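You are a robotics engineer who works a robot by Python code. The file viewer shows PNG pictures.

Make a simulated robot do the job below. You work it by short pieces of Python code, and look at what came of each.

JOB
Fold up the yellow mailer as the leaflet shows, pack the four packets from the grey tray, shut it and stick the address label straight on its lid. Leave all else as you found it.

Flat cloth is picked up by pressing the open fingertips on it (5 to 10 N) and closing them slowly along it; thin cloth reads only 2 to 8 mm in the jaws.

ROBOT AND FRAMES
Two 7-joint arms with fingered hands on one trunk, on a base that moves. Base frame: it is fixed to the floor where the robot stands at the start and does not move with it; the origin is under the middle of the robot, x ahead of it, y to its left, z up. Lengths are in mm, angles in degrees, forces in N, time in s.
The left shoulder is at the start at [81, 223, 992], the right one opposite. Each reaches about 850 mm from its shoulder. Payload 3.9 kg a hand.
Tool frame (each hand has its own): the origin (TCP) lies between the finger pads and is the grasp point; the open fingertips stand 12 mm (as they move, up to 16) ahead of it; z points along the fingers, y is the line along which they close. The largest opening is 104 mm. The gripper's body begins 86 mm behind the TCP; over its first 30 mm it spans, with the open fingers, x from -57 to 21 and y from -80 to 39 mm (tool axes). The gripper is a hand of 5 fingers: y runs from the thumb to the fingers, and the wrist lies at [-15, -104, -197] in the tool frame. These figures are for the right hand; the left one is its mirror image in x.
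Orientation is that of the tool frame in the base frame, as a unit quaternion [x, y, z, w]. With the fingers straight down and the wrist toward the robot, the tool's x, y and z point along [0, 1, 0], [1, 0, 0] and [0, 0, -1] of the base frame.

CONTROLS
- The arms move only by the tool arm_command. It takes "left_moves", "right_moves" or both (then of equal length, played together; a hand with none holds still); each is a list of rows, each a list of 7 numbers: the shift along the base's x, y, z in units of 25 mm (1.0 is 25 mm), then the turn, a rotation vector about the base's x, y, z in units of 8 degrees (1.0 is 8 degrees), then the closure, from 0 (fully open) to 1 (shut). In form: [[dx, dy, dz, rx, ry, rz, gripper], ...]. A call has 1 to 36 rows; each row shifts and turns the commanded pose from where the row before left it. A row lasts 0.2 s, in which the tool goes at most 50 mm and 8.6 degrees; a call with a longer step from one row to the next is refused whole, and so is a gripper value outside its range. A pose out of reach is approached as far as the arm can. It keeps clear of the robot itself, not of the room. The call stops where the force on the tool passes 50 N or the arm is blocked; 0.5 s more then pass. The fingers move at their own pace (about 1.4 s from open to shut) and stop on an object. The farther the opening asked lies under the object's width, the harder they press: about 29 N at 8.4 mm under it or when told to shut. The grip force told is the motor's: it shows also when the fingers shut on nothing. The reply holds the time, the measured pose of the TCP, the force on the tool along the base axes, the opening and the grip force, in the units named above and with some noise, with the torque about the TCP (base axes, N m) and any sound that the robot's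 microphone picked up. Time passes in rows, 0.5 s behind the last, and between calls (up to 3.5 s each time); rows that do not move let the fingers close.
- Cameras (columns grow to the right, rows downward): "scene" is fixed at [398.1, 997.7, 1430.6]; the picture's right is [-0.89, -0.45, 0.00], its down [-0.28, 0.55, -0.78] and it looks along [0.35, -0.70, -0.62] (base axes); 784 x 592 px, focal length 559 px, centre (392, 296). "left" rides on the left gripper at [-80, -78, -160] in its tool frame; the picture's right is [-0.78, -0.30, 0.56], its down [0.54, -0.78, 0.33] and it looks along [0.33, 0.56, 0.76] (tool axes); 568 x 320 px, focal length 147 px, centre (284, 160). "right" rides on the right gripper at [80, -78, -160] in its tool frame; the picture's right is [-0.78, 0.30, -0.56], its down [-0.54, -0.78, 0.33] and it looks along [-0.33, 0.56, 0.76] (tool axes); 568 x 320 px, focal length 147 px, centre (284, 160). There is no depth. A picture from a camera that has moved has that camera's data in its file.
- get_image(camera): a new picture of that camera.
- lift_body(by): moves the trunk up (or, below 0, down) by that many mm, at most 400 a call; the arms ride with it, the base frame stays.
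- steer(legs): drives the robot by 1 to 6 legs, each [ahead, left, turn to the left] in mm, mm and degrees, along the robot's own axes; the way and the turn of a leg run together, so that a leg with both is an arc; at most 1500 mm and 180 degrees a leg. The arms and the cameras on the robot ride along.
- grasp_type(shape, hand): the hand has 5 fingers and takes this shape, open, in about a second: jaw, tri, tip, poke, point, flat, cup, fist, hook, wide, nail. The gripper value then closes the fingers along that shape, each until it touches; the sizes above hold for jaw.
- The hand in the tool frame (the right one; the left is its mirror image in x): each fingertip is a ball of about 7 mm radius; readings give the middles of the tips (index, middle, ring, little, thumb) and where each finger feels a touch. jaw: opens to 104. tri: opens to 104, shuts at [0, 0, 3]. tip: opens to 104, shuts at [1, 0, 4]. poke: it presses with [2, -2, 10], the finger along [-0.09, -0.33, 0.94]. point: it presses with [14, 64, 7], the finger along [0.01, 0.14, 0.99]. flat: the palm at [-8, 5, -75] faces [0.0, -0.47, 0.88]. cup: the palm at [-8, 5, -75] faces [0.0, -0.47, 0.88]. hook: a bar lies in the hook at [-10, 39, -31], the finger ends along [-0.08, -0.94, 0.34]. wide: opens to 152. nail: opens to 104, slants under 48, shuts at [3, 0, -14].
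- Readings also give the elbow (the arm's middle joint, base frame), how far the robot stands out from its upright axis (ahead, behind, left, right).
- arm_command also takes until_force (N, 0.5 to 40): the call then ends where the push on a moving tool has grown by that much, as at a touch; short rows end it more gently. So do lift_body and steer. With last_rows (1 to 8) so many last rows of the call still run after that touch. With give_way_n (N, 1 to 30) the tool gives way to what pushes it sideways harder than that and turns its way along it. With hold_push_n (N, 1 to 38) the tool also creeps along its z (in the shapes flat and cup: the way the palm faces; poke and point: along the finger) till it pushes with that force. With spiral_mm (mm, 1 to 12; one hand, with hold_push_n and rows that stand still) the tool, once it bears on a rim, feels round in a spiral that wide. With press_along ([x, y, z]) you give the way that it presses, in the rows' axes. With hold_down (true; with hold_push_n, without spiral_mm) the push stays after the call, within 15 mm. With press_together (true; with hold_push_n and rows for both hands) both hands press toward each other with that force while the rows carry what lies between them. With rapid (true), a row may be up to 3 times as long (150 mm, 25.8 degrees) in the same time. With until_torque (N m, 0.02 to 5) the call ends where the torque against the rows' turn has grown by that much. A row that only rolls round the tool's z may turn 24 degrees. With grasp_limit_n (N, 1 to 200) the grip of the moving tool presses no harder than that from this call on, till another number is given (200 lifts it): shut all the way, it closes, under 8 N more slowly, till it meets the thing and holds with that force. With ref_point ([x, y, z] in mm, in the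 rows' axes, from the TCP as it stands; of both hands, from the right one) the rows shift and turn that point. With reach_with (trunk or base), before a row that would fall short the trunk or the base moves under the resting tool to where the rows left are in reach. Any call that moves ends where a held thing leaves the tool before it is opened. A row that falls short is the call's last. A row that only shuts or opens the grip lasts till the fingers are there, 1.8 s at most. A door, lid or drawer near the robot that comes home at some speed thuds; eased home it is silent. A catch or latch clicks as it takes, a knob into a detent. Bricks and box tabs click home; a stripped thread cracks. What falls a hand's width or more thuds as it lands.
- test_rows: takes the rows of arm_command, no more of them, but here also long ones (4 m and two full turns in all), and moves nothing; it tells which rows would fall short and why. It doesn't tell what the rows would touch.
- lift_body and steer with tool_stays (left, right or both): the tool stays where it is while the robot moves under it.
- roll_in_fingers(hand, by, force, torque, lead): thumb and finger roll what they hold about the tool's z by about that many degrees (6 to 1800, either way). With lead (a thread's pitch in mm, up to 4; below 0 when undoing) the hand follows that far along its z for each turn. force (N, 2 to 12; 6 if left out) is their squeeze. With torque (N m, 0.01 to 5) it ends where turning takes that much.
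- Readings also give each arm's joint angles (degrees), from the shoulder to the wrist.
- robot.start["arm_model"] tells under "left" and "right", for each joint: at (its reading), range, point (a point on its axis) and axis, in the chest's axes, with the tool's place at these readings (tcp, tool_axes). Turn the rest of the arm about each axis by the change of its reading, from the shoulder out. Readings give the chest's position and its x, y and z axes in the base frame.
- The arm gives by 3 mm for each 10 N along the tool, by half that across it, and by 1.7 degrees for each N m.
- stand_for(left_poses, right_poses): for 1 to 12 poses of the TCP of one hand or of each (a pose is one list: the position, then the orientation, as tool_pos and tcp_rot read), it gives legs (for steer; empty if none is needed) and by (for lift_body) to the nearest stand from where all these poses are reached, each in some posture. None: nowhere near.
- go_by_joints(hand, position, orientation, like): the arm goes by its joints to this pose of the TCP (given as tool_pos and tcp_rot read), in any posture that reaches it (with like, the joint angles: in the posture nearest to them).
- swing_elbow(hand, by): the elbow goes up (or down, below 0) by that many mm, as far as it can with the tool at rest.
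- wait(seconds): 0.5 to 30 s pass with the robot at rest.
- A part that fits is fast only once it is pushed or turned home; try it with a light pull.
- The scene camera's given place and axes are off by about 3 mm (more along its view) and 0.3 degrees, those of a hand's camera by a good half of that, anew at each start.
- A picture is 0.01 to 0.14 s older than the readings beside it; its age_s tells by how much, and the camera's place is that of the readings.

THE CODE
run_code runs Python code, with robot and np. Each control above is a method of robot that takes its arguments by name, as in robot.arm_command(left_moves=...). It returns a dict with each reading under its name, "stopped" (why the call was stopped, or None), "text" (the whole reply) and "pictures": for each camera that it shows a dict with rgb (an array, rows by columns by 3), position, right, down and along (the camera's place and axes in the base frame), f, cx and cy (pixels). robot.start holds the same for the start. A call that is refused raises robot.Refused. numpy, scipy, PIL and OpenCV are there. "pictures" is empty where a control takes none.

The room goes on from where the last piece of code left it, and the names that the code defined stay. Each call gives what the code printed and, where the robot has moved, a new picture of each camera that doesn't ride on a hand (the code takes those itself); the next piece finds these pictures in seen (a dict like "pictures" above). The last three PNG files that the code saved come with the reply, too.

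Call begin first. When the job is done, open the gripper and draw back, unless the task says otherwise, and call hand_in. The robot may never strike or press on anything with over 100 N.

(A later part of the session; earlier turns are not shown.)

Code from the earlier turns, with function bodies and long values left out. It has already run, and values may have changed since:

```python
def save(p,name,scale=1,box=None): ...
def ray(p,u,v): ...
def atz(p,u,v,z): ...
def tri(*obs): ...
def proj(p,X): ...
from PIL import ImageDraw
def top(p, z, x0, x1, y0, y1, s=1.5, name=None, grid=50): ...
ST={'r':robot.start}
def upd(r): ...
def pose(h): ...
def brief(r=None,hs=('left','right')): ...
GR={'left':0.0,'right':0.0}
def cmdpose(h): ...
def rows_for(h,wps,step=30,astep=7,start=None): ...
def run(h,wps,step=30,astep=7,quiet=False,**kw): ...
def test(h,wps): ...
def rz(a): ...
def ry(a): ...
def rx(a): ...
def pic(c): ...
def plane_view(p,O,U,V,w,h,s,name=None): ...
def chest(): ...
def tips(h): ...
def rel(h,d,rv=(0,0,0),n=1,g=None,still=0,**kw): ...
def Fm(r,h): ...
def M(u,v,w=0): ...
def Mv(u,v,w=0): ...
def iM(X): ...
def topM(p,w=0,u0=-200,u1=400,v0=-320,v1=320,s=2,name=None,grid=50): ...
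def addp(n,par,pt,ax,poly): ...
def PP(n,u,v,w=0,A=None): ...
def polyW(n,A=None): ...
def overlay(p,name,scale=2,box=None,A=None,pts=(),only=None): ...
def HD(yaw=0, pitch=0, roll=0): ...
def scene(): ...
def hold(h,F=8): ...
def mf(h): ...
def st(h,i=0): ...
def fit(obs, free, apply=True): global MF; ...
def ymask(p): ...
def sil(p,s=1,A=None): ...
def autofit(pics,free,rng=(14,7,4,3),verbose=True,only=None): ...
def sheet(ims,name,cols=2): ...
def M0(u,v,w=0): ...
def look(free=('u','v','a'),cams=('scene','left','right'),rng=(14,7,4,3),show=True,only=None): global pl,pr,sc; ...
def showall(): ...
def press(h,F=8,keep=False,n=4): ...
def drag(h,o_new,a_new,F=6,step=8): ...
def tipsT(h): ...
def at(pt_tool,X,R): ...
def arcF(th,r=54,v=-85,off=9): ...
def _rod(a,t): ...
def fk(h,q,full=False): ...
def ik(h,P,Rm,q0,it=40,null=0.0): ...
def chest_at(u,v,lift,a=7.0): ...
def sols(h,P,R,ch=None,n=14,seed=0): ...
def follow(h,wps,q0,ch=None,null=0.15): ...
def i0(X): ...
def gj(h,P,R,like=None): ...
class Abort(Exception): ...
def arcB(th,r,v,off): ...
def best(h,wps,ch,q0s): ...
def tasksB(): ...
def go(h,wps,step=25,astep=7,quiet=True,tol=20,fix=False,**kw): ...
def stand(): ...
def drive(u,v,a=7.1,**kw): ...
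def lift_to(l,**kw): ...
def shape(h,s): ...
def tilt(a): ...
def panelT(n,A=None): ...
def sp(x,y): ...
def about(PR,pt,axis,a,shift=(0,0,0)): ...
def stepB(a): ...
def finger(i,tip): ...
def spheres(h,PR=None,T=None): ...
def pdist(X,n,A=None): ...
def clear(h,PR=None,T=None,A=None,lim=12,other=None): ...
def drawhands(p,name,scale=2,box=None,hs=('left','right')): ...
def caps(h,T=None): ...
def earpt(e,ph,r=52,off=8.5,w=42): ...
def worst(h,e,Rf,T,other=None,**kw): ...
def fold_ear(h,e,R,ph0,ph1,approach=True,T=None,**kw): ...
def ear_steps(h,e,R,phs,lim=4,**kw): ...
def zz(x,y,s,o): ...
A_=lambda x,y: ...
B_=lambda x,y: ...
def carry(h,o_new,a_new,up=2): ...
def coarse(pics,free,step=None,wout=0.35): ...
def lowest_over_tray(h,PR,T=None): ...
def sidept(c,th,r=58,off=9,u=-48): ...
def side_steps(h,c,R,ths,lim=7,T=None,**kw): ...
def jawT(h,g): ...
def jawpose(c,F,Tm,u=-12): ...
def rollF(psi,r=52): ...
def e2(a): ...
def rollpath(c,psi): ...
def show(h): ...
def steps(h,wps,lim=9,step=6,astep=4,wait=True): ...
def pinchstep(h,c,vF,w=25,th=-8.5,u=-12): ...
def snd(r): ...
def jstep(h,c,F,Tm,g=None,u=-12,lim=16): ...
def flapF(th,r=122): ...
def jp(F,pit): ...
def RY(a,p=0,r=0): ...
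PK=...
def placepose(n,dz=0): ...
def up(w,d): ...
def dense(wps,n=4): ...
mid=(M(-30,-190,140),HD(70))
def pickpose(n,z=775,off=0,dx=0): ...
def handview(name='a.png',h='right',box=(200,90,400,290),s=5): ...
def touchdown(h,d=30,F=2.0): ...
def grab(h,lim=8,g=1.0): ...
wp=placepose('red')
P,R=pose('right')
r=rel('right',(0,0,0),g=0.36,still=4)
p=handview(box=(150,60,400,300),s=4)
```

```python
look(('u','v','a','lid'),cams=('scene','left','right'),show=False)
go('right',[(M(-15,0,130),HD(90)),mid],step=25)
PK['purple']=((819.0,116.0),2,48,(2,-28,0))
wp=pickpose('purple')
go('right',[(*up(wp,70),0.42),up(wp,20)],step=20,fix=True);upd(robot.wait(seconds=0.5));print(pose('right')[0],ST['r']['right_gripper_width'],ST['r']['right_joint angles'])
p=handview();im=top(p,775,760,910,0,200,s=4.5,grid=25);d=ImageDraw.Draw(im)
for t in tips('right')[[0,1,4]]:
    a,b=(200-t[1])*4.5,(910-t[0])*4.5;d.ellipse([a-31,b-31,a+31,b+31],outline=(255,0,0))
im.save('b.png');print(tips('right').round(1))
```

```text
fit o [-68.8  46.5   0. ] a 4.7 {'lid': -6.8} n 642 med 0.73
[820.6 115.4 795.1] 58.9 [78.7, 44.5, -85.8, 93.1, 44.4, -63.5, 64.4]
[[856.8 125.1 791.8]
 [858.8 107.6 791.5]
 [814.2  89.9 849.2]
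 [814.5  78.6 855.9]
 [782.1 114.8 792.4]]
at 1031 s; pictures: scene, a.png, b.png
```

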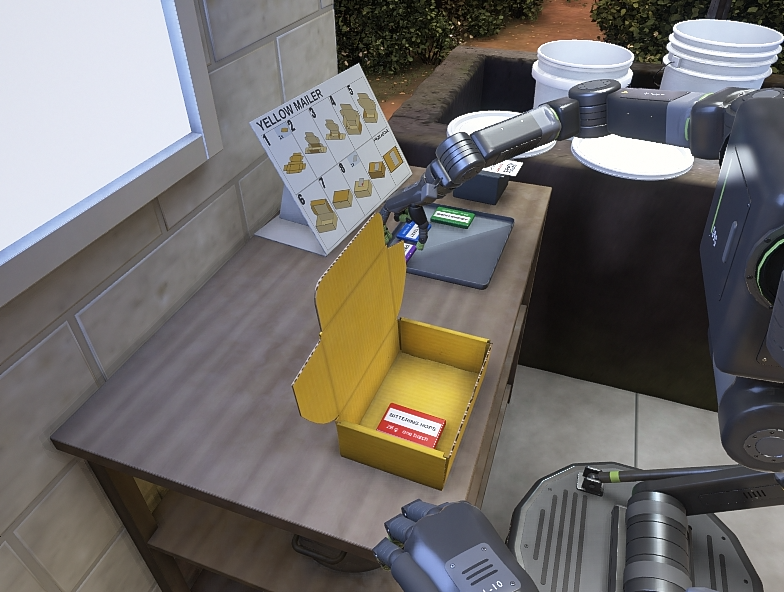

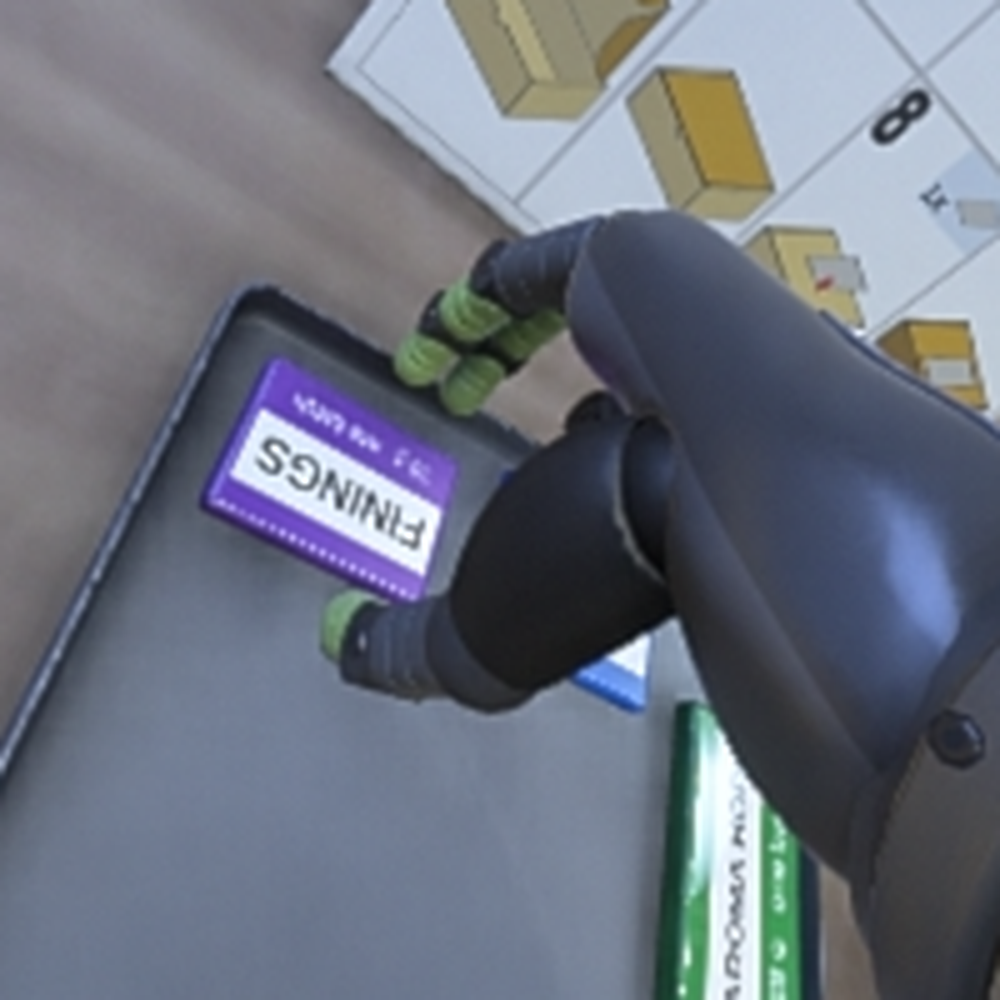

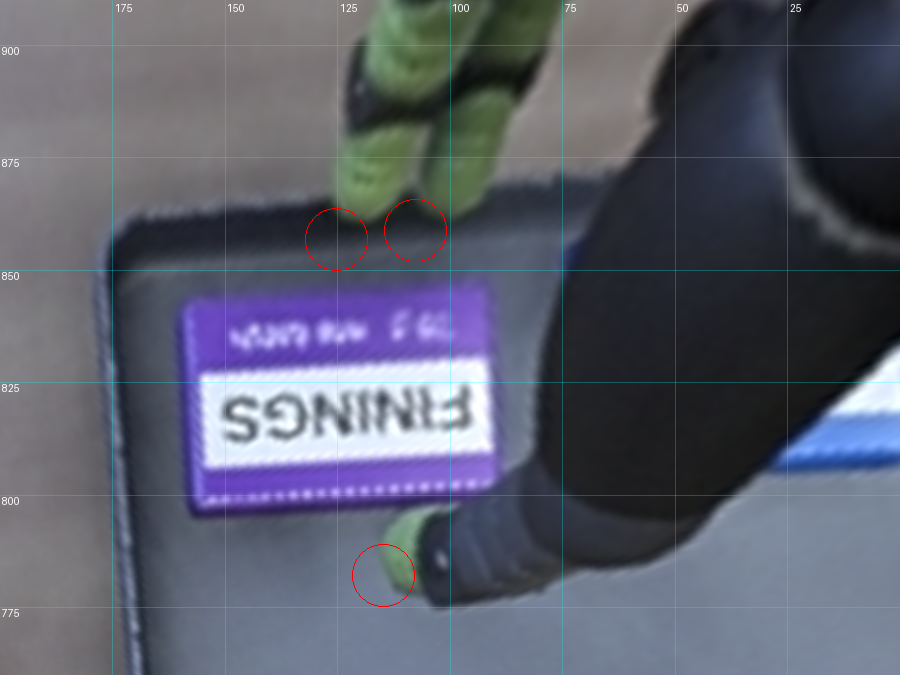

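```python
rel('right',(-2.7,0,0),still=2);print(tips('right').round(1)[[0,1,4]])
touchdown('right',d=22)
print(tips('right').round(1)[[0,1,4]])
z=pose('right')[0][2]
assert z<781
rel('right',(0,0,1.0),still=1)
grab('right',8)
r=rel('right',(-4,0,40),n=8);print(r['stopped'],r['right_gripper_width'],r['right_contact_force'])
p=handview()
```

```text
[[851.5 127.2 791.8]
 [853.5 109.7 791.5]
 [776.8 116.9 792.4]]
touch z [814.9 116.5 776.7] [-1.3, 0.0, 0.0] [1] stopped in row 9 (right hand):
[[851.1 126.2 773.4]
 [853.1 108.7 773.2]
 [776.4 115.9 773.9]]
grip 43.4 7.7 [[8.1, 23.1, 5.6], [-8.4, 22.5, 5.0], None, None, [0.0, -24.8, 4.3]] [-0.7, 0.9, 0.7]
None 35.0 [1.2, 0.4, 0.4]
at 1040 s; pictures: scene, a.png
```

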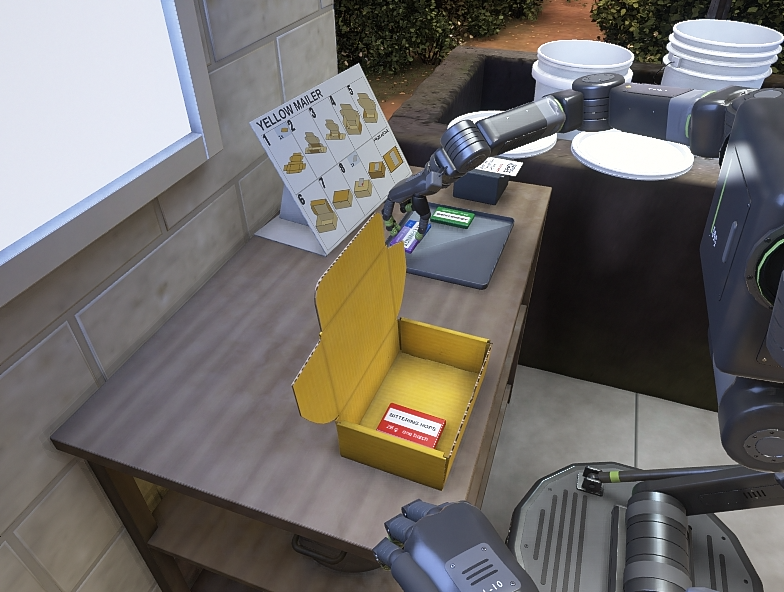

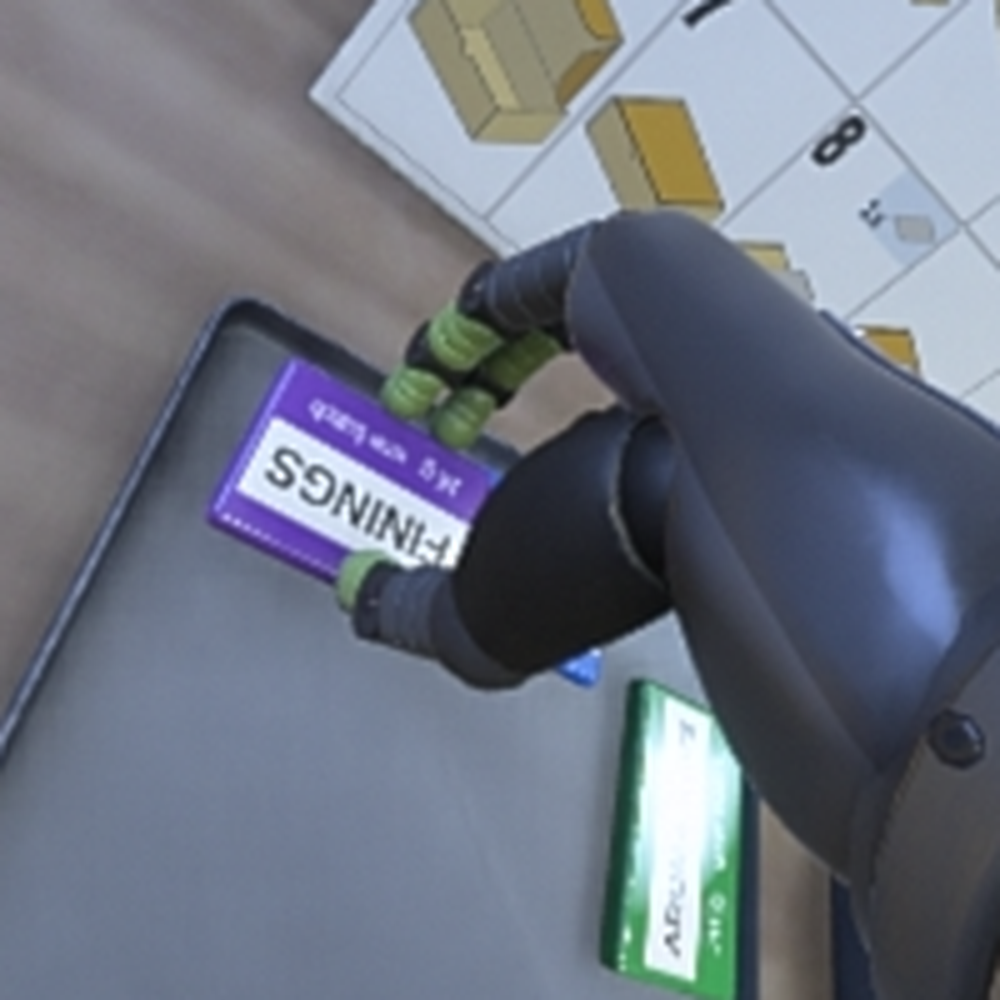

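```python
print(ST['r']['right_touch'],ST['r']['right_gripper_width'])
r=rel('right',(-14,-4,-32),n=4);print(r['stopped'],r['right_gripper_width'],r['right_touch'],snd(r),pose('right')[0])
p=handview();save(scene(),'b.png',5,(370,140,560,300))
```

```text
[[7.8, 18.6, 5.2], [-8.9, 19.3, 3.6], None, None, [-5.6, -27.8, 11.2]] 35.0
None 35.0 [[8.1, 17.7, 5.4], [-8.5, 19.3, 4.3], None, None, [-5.0, -27.4, 10.6]] [] [795.9 112.6 786.5]
at 1041 s; pictures: scene, a.png, b.png
```

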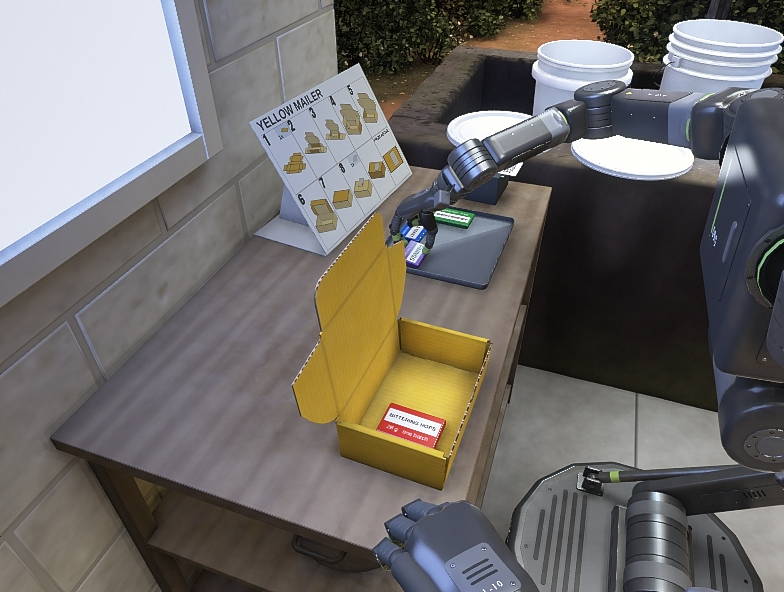

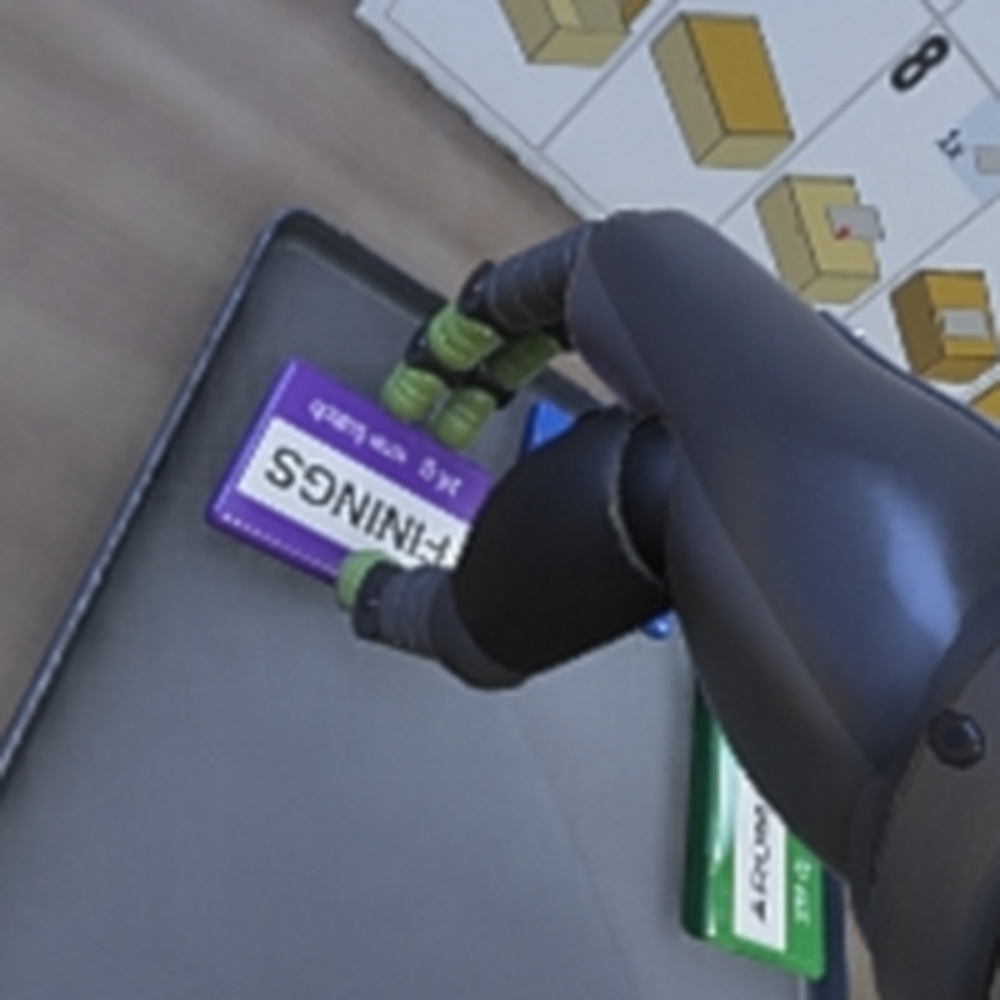

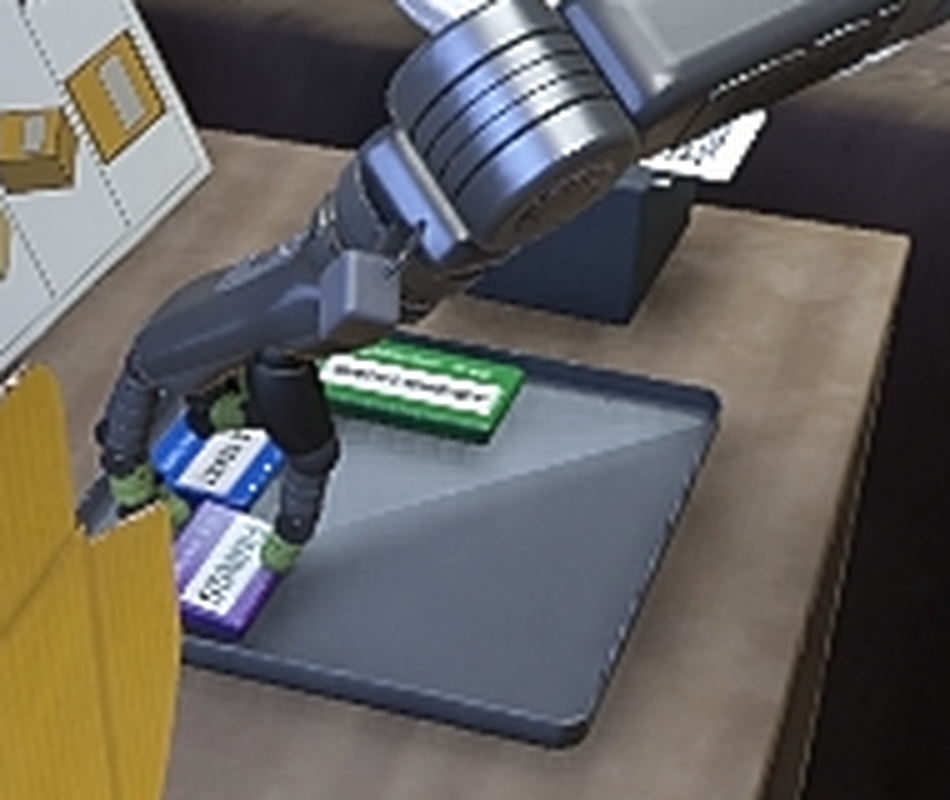

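```python
touchdown('right',d=12,F=1.5)
r=rel('right',(0,0,0),g=0.36,still=4);print(snd(r))
go('right',[(pose('right')[0]+[0,0,20],None)],step=8);upd(robot.wait(seconds=0.5))
def topview(p,z=775,name='b.png',box=(730,880,20,200)):
    x0,x1,y0,y1=box;s=5;im=top(p,z,x0,x1,y0,y1,s=s,grid=25);d=ImageDraw.Draw(im)
    for t in tips('right')[[0,1,4]]:
        a,b=(y1-t[1])*s,(x1-t[0])*s;d.ellipse([a-35,b-35,a+35,b+35],outline=(255,0,0))
    im.save(name);print(tips('right').round(1)[[0,1,4]],pose('right')[0])
p=handview();topview(p,774)
```

```text
touch z [796.1 112.3 784.3] [-0.9, -0.1, -0.2] [0, 1, 4] stopped in row 3 (right hand):
[]
[[834.2 122.4 801. ]
 [835.7 105.1 802.1]
 [753.5 111.9 802.6]] [795.  113.2 805.7]
at 1046 s; pictures: scene, a.png, b.png
```

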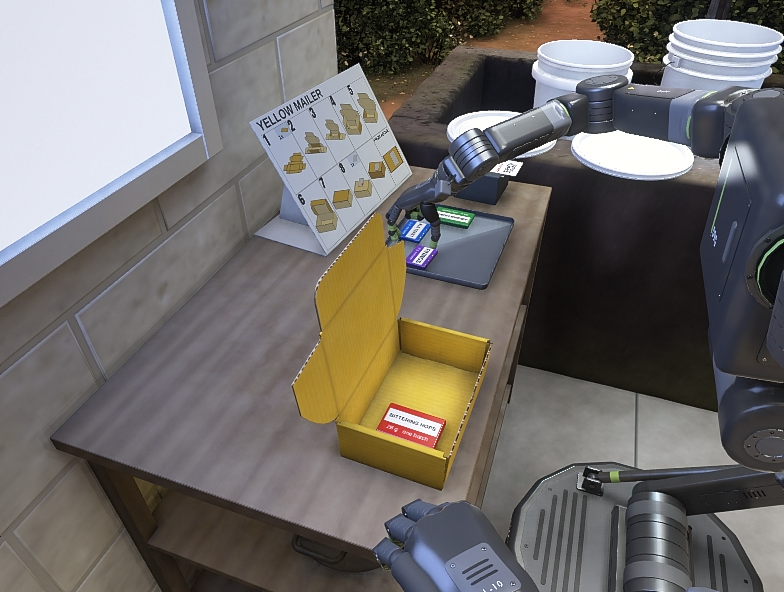

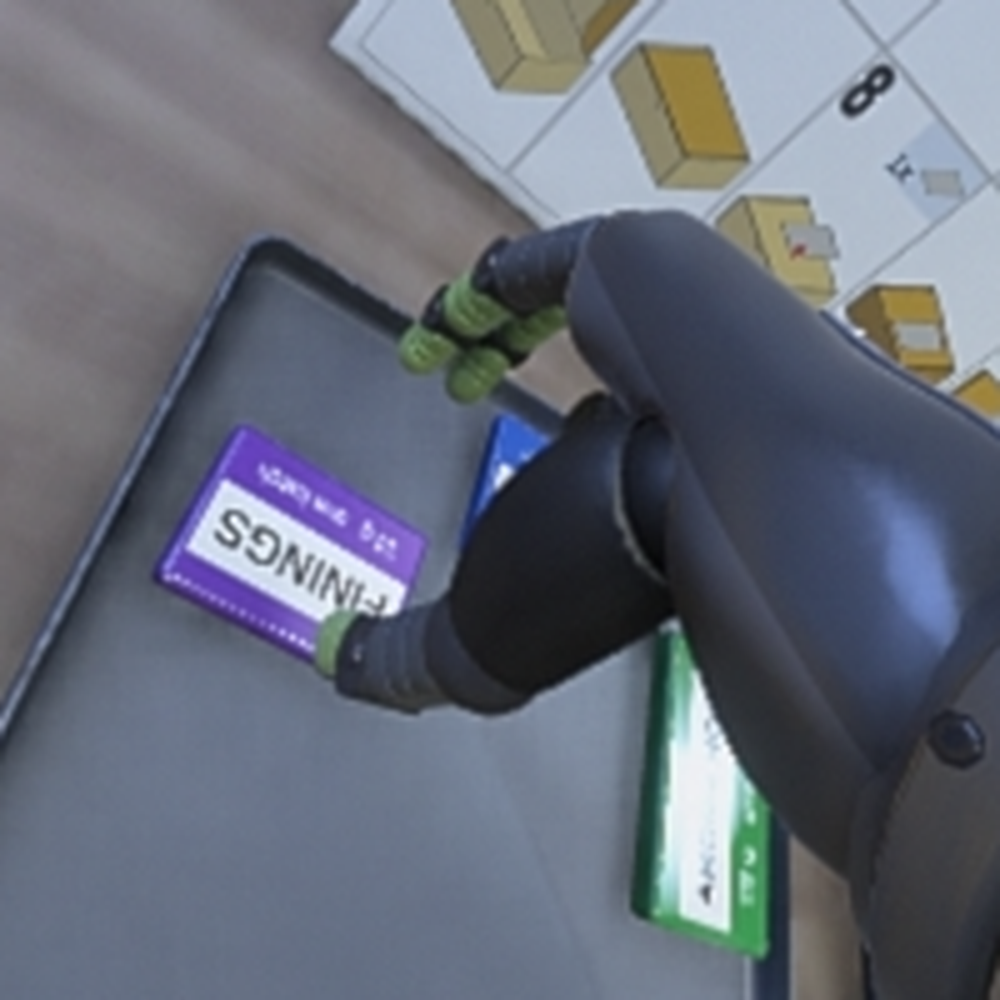

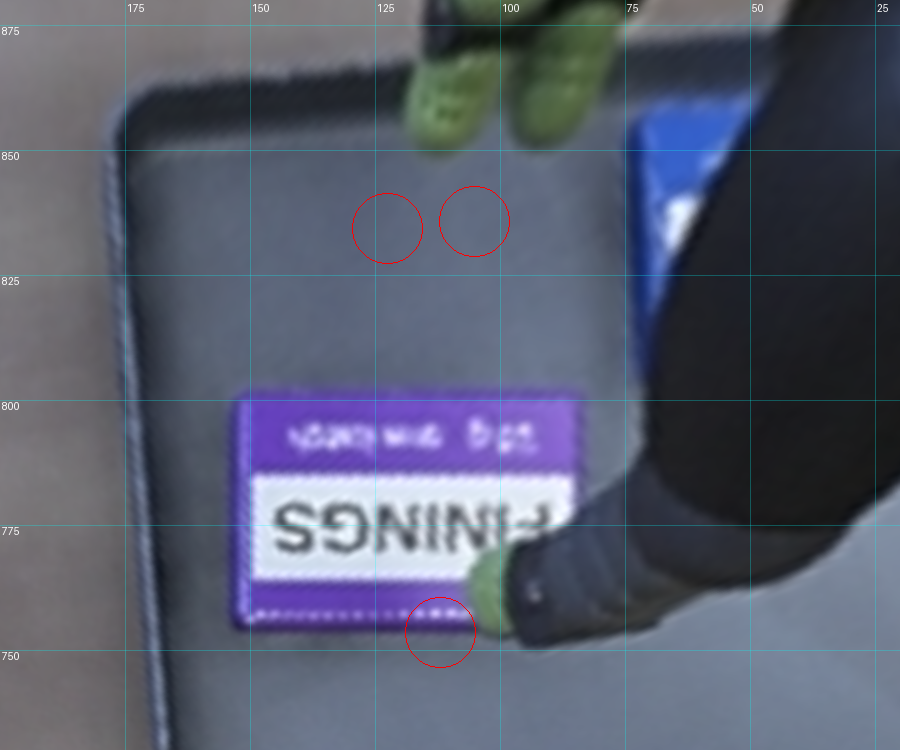

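```python
PK['purple']=((779.0,118.5),0.5,46,(2,-28,0))
wp=pickpose('purple')
go('right',[(*up(wp,25),0.42),up(wp,12)],step=10,fix=True);print(tips('right').round(1)[[0,1,4]])
touchdown('right',d=18,F=3)
r=upd(robot.arm_command(right_moves=[[0,0,0,0,0,0,0.42]]*3,hold_push_n=2.5,press_along=[0,0,-1]));print(pose('right')[0],r['right_contact_force'],r['right_touch'])
r=upd(robot.arm_command(right_moves=[[0,0,0,0,0,0,1.0]]*7,grasp_limit_n=6));GR['right']=1.0;print(pose('right')[0],r['right_contact_force'],r['right_gripper_width'],r['right_gripper_force'],r['right_touch'])
r=rel('right',(0,0,16),n=5,still=4);print(r['stopped'],r['right_gripper_width'],r['right_touch'],pose('right')[0])
p=handview()
```

```text
[[816.2 125.2 783.5]
 [816.6 108.5 782.7]
 [741.6 117.4 783.8]]
touch z [779.7 117.8 775. ] [-0.7, 0.6, 1.8] [1] stopped in row 8 (right hand):
[779.7 117.4 775.2] [0.2, -0.7, 1.4] [None, [-12.3, 37.2, 11.9], None, None, None]
[779.7 117.6 775.2] [0.7, -0.8, 2.3] 42.7 5.7 [[9.9, 24.2, 5.4], [-8.0, 22.4, 4.4], None, None, [0.9, -28.3, 5.4]]
None 42.6 [[9.0, 22.2, 3.1], [-8.2, 22.2, 4.5], None, None, [0.1, -25.7, 3.2]] [779.1 118.6 791.3]
at 1054 s; pictures: scene, a.png
```

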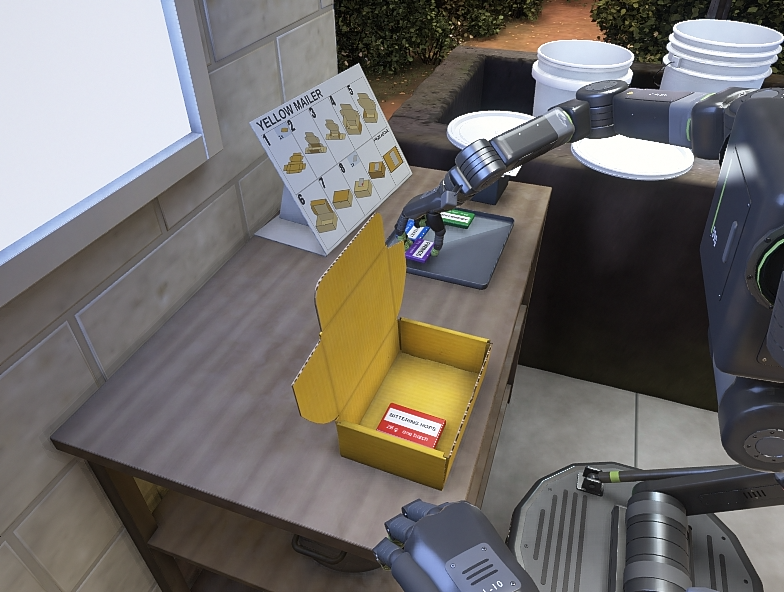

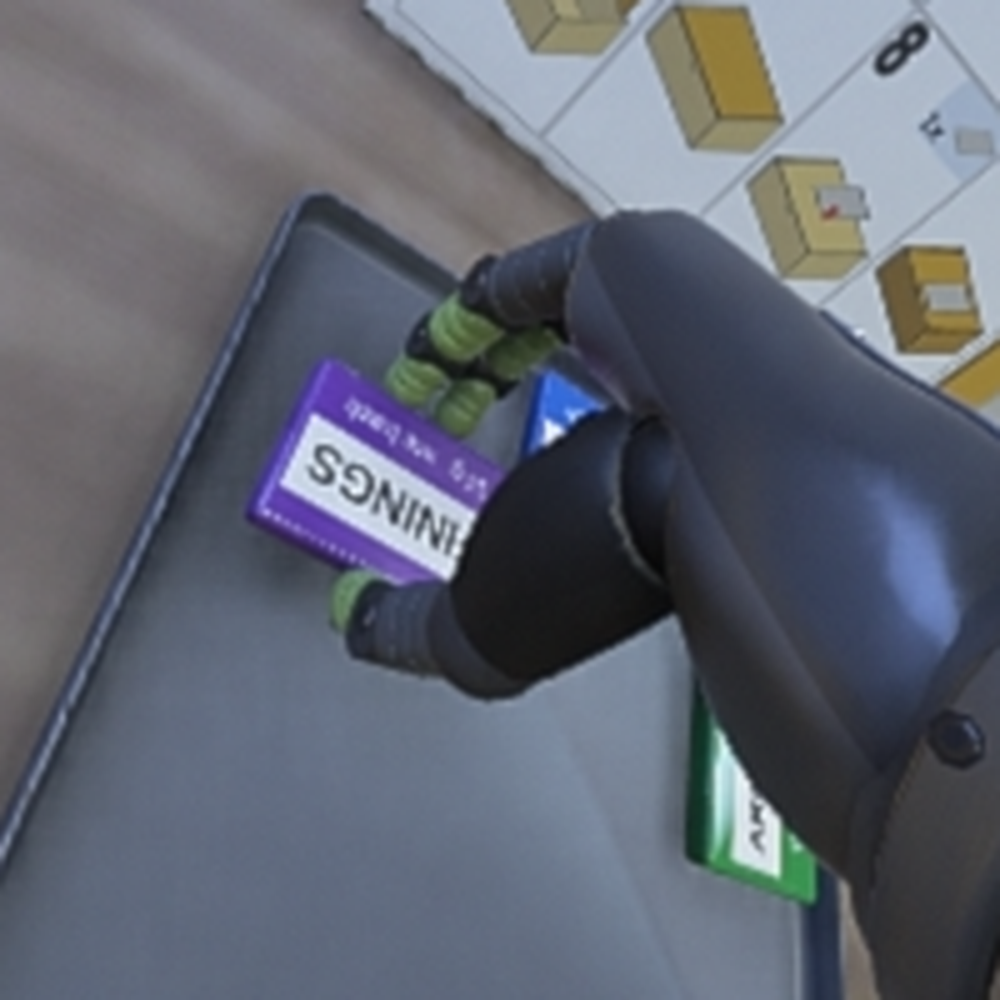

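```python
r=upd(robot.wait(seconds=2));print(r['right_gripper_width']);assert r['right_gripper_width']>41
PK['purple']=((779.0,118.5),0.5,46,(2,-30,0))
wp=placepose('purple')
print(clear('right',wp,lim=12))
P,R=pose('right')
go('right',[(P+[0,0,70],R),mid,(M(-15,-40,130),HD(90)),up(wp,100),up(wp,16)],step=18,astep=6,fix=True)
print(ST['r']['right_gripper_width'],ST['r']['right_joint angles'],iM(pose('right')[0]))
touchdown('right',d=22,F=2.0)
r=rel('right',(0,0,0),g=0.47,still=4);print(r['right_gripper_width'],snd(r),r['right_touch'] if 'right_touch' in r else None)
go('right',[(pose('right')[0]+[0,0,100],None)],step=10)
p=handview(box=(150,60,400,300),s=4)
```

```text
42.7
{'base:t1': 2, 'base:t4': 2, 'base:t0': 2, 'table:t1': 3, 'table:t4': 3, 'table:t0': 3}
43.4 [78.0, 8.6, -88.0, 83.9, 82.1, -51.5, -15.6] [  3.8 -30.8  28.8]
touch z [618.1 454.6 776.8] [0.4, 0.6, -0.5] [0, 1, 4] stopped in row 8 (right hand):
54.6 [] None
at 1070 s; pictures: scene, a.png
```

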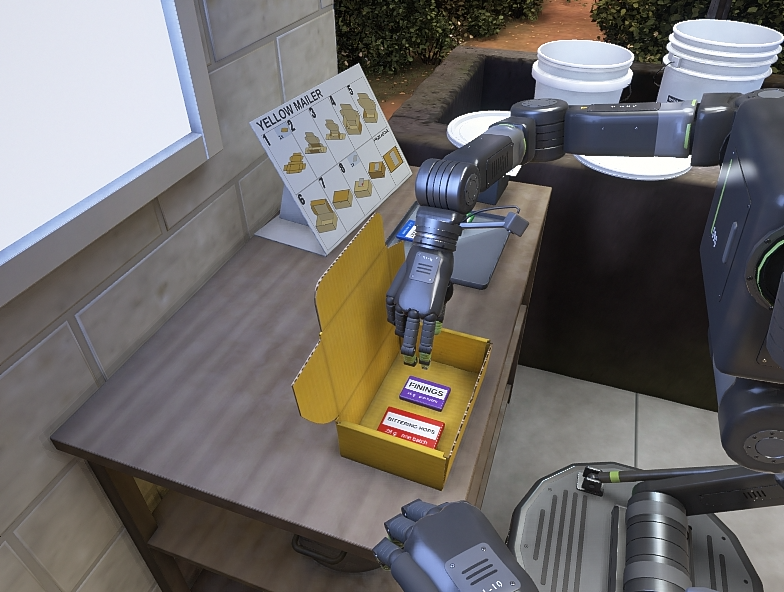

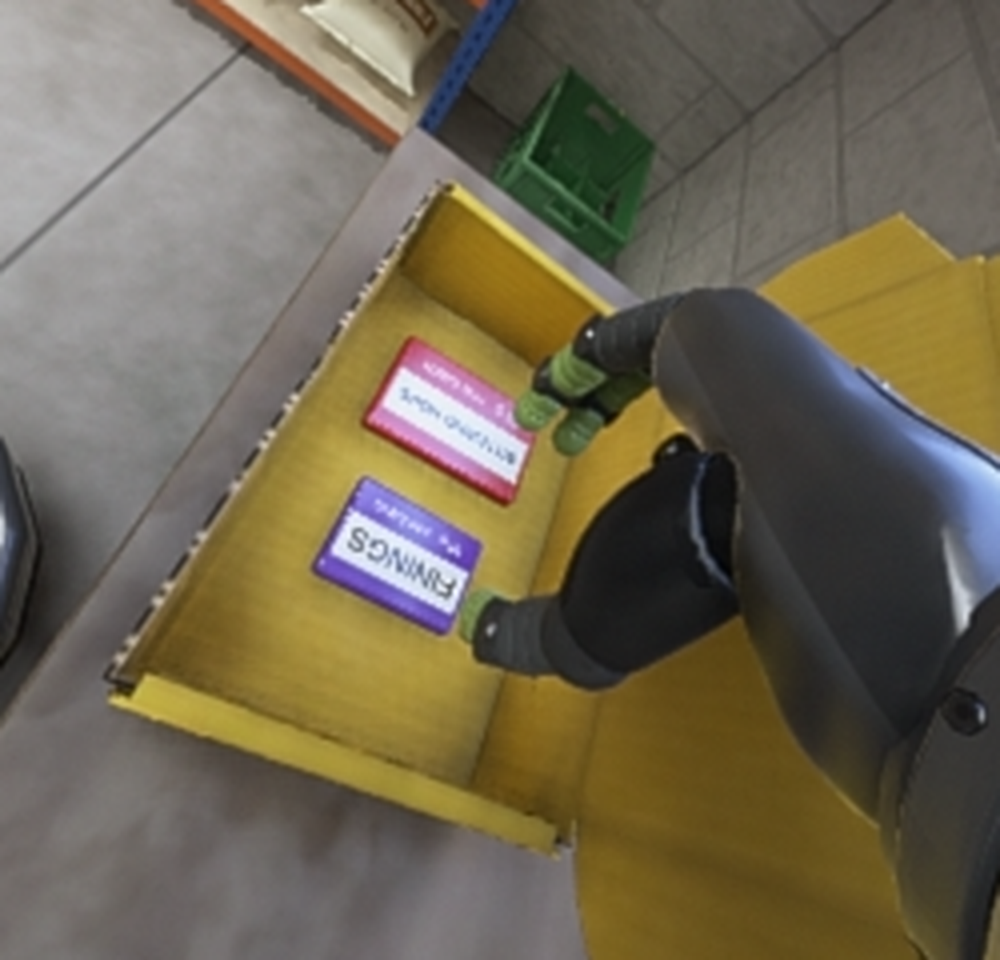

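```python
go('right',[(M(-15,-40,130),HD(90)),mid],step=25)
PK['green']=((779.5,-57.0),3.8,90.5,(2,8,1))
wp=pickpose('green')
go('right',[(*up(wp,90),0.0),up(wp,20)],step=20,fix=True);upd(robot.wait(seconds=0.5));print(ST['r']['right_gripper_width'],ST['r']['right_joint angles'])
p=handview();topview(p,776,box=(700,870,-130,50))
```

```text
103.8 [71.3, 69.3, -80.7, 98.3, 53.7, -48.7, 45.0]
[[838.5 -44.9 791.3]
 [841.7 -62.5 790.9]
 [722.2 -60.7 792.6]] [781.5 -57.2 794.2]
at 1079 s; pictures: scene, a.png, b.png
```

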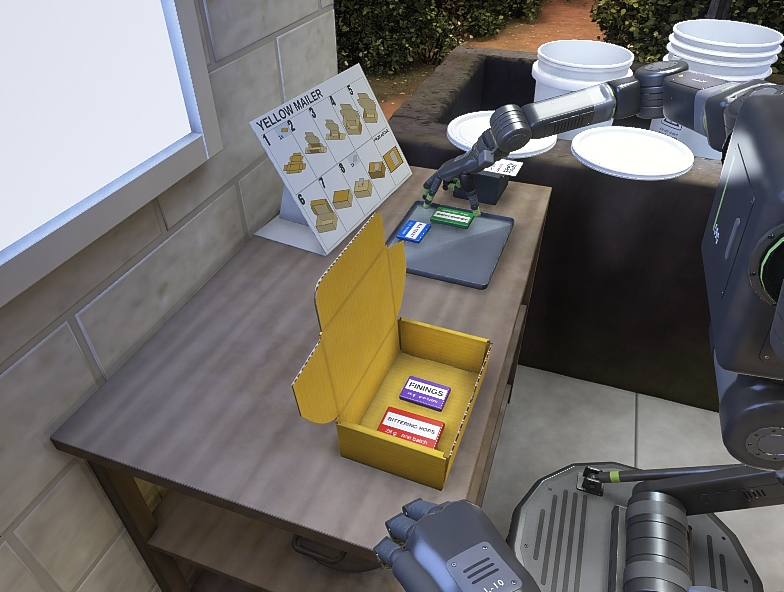

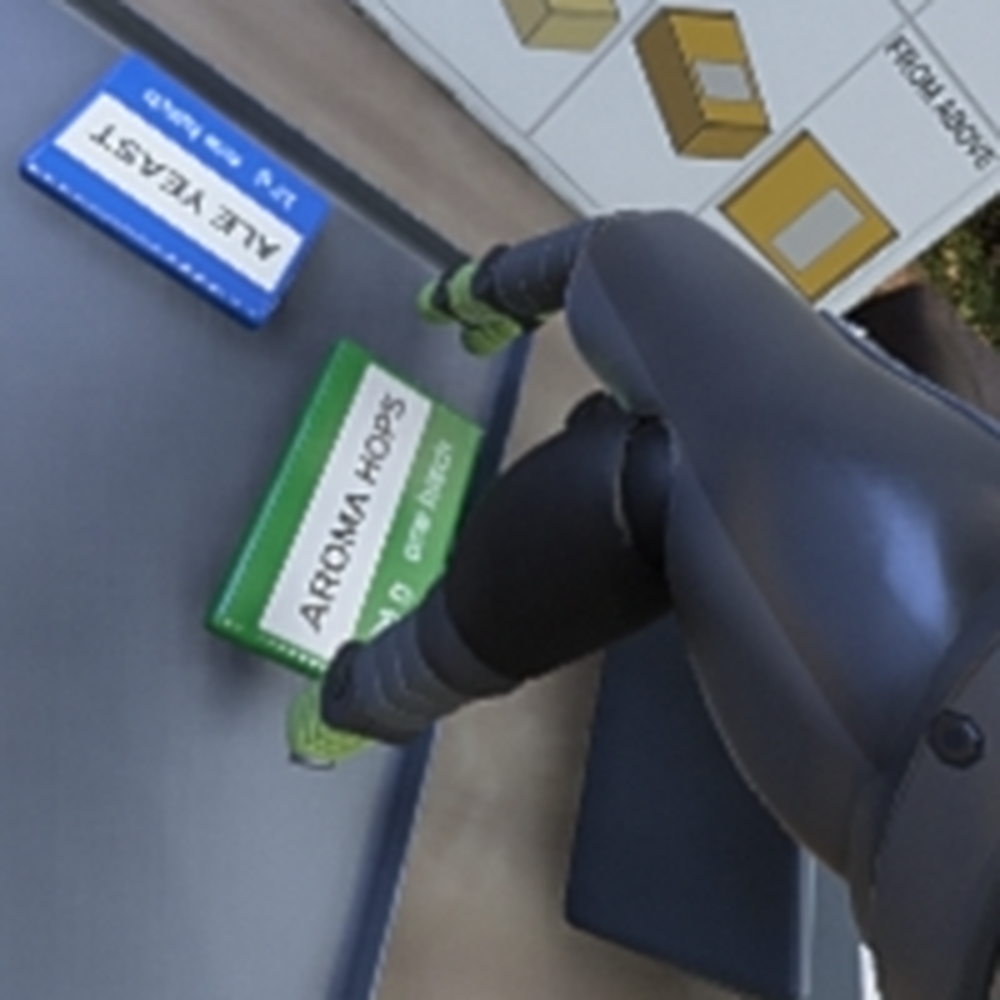

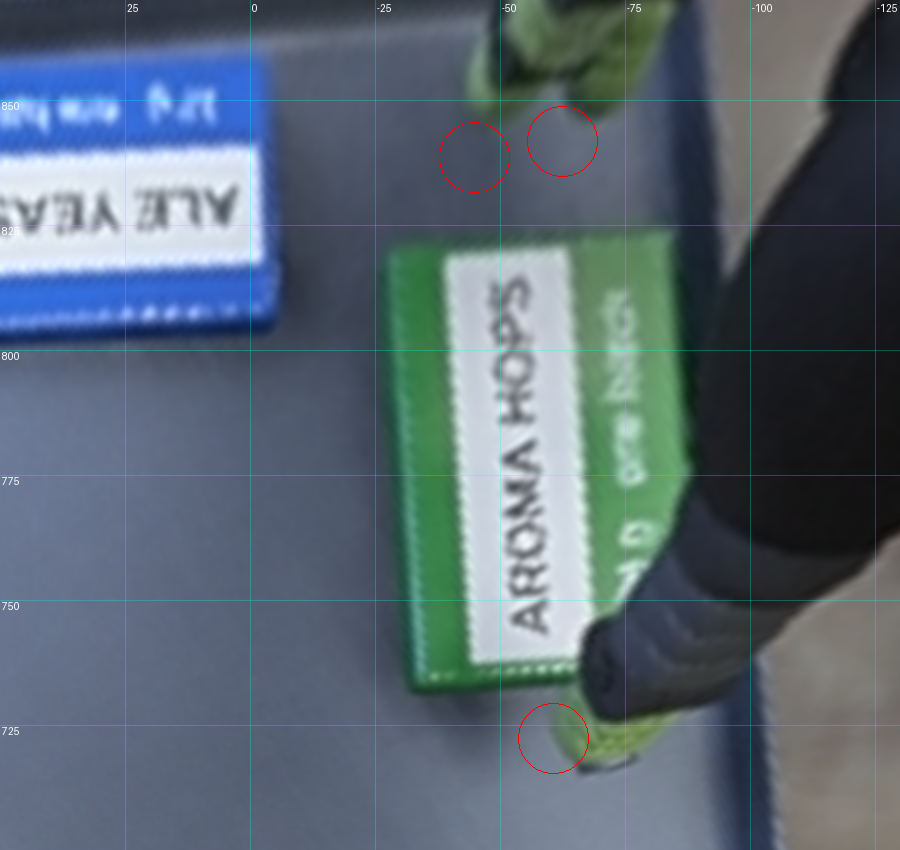

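```python
def deepgrab(lim=6):
    touchdown('right',d=26,F=3)
    r=upd(robot.arm_command(right_moves=[[0,0,0,0,0,0,GR['right']]]*3,hold_push_n=2.0,press_along=[0,0,-1]));print(pose('right')[0],r['right_contact_force'],r.get('right_touch'))
    assert pose('right')[0][2]<779
    r=upd(robot.arm_command(right_moves=[[0,0,0,0,0,0,1.0]]*7,grasp_limit_n=lim));GR['right']=1.0;print(pose('right')[0],r['right_contact_force'],r['right_gripper_width'],r['right_gripper_force'],r.get('right_touch'))
    r=rel('right',(0,0,16),n=5,still=8);print(r['stopped'],r['right_gripper_width'],r.get('right_touch'),pose('right')[0])
rel('right',(-2.5,-0.7,0),still=2);print(pose('right')[0])
deepgrab()
p=handview()
```

```text
[779.5 -57.9 795.3]
touch z [779.5 -58.3 775.1] [0.5, 1.1, 1.4] [1] stopped in row 11 (right hand)
[776.3 -58.2 775.8] [0.6, 0.3, 2.5] [None, [-10.5, 62.8, 12.0], None, None, None]
[776.2 -58.2 776.1] [0.2, -0.5, 2.3] 87.4 6.1 [[8.5, 44.8, 2.3], [-10.1, 48.9, 7.1], None, None, [0.6, -45.1, 1.9]]
None 86.4 [[8.6, 44.8, 2.2], [-8.0, 45.3, 2.8], None, None, [0.2, -45.0, 0.7]] [777.3 -57.9 790.9]
at 1089 s; pictures: scene, a.png
```

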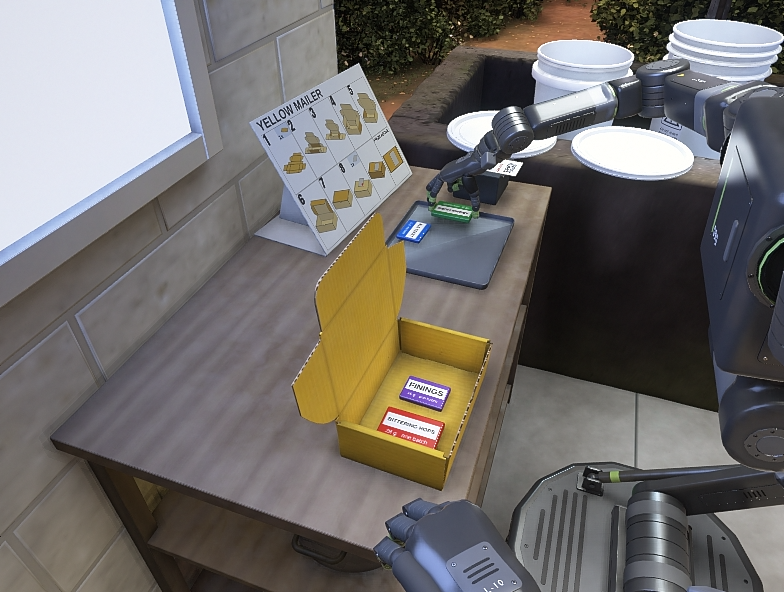

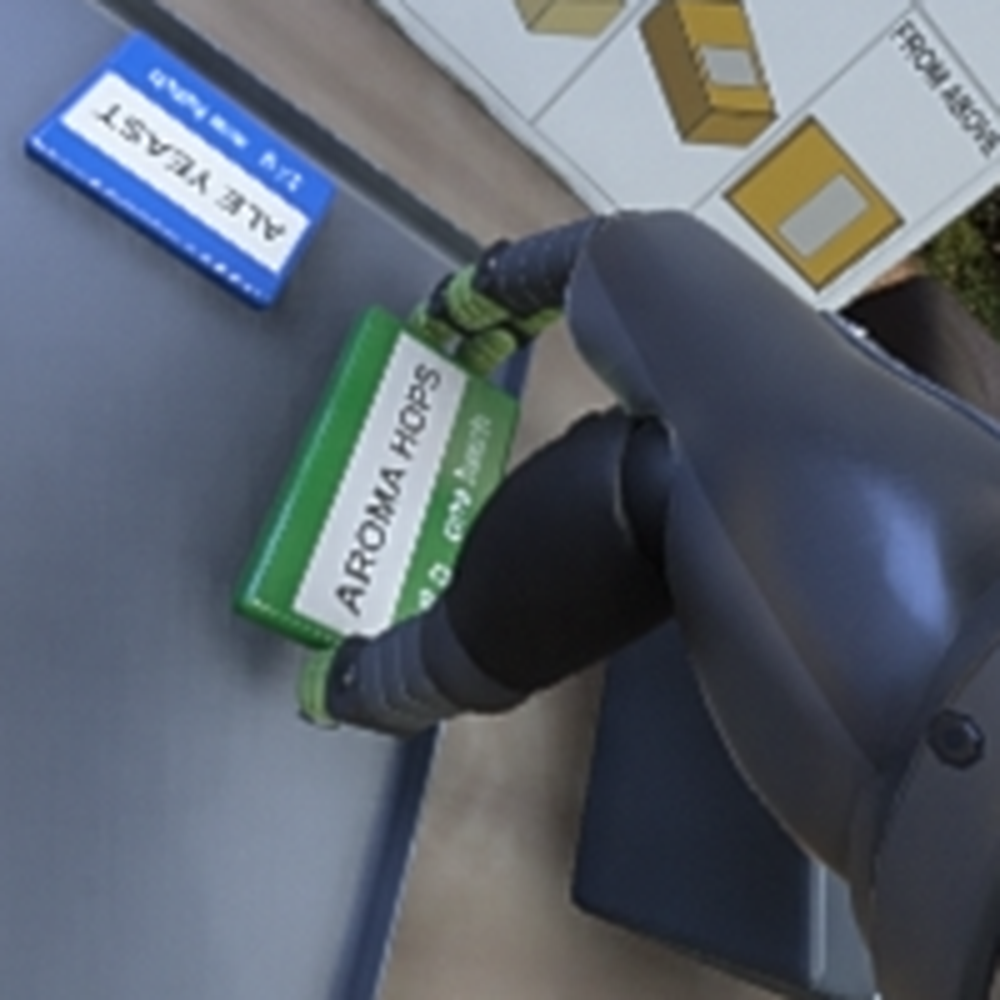

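```python
PK['green']=((779.5,-57.0),3.8,90.5,(4,6,1))
wp=placepose('green')
print(clear('right',wp,lim=12))
P,R=pose('right')
go('right',[(P+[0,0,80],R),mid,(M(-15,0,135),HD(90)),up(wp,95),up(wp,16)],step=18,astep=6,fix=True)
print(ST['r']['right_gripper_width'],ST['r']['right_joint angles'],iM(pose('right')[0]))
touchdown('right',d=22,F=2.0)
rel('right',(0,0,1),still=1)
r=rel('right',(0,0,0),g=0.05,still=4);print(r['right_gripper_width'],snd(r),r.get('right_touch'))
go('right',[(pose('right')[0]+[0,0,95],None)],step=10)
p=handview(box=(150,60,400,300),s=4)
```

```text
{}
85.8 [78.5, 2.8, -86.3, 79.0, 81.6, -53.0, -14.9] [ 2.1  5.8 42.7]
touch z [612.2 490.3 786.1] [-0.6, 0.9, 0.1] [0, 1, 4] stopped in row 9 (right hand):
96.8 [] None
at 1107 s; pictures: scene, a.png
```

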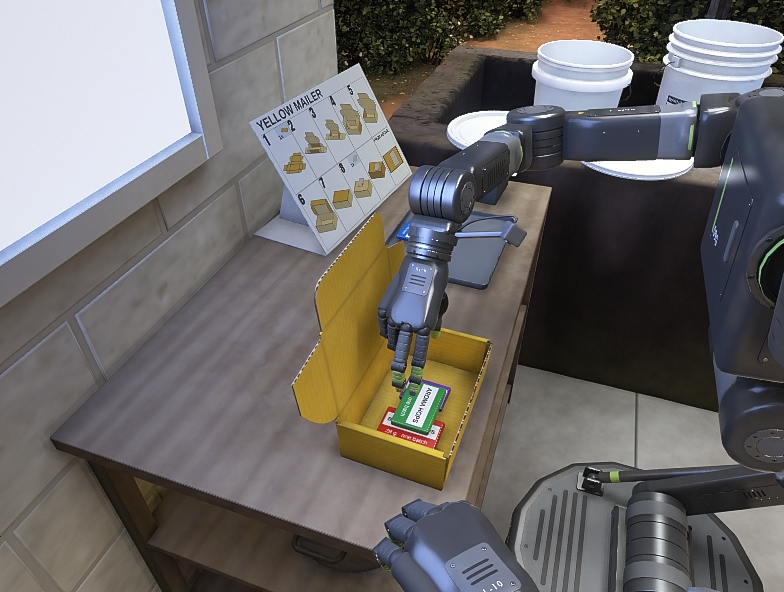

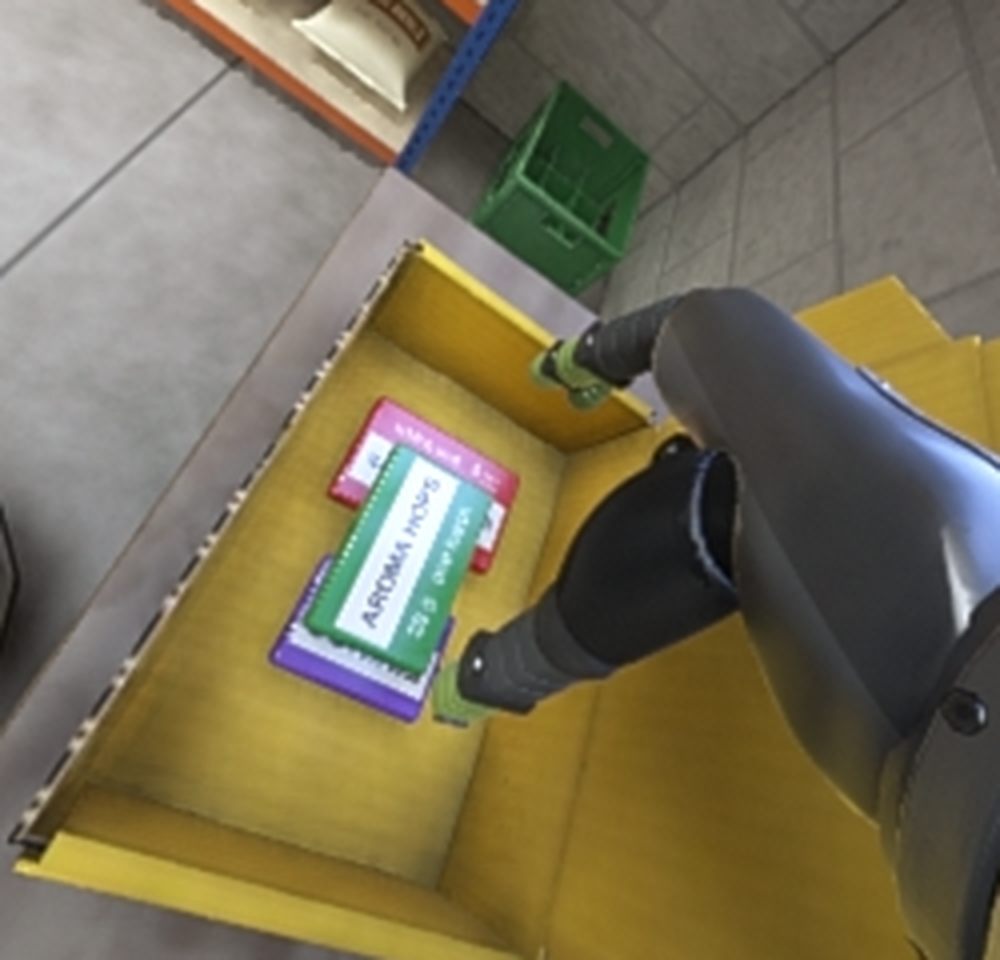

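```python
go('right',[(M(-15,0,135),HD(90)),mid],step=25)
PK['blue']=((833.0,32.0),92,73,(4,6,2))
wp=pickpose('blue')
go('right',[(*up(wp,90),0.14),up(wp,20)],step=20,fix=True);upd(robot.wait(seconds=0.5));print(ST['r']['right_gripper_width'],ST['r']['right_joint angles'])
p=handview();topview(p,775,box=(750,900,-60,120))
```

```text
87.7 [76.8, 36.9, -69.4, 41.5, 110.5, -80.9, -87.1]
[[822.1  83.8 791. ]
 [839.2  84.  790.7]
 [834.  -20.9 793.1]] [831.9  32.2 795.5]
at 1116 s; pictures: scene, a.png, b.png
```

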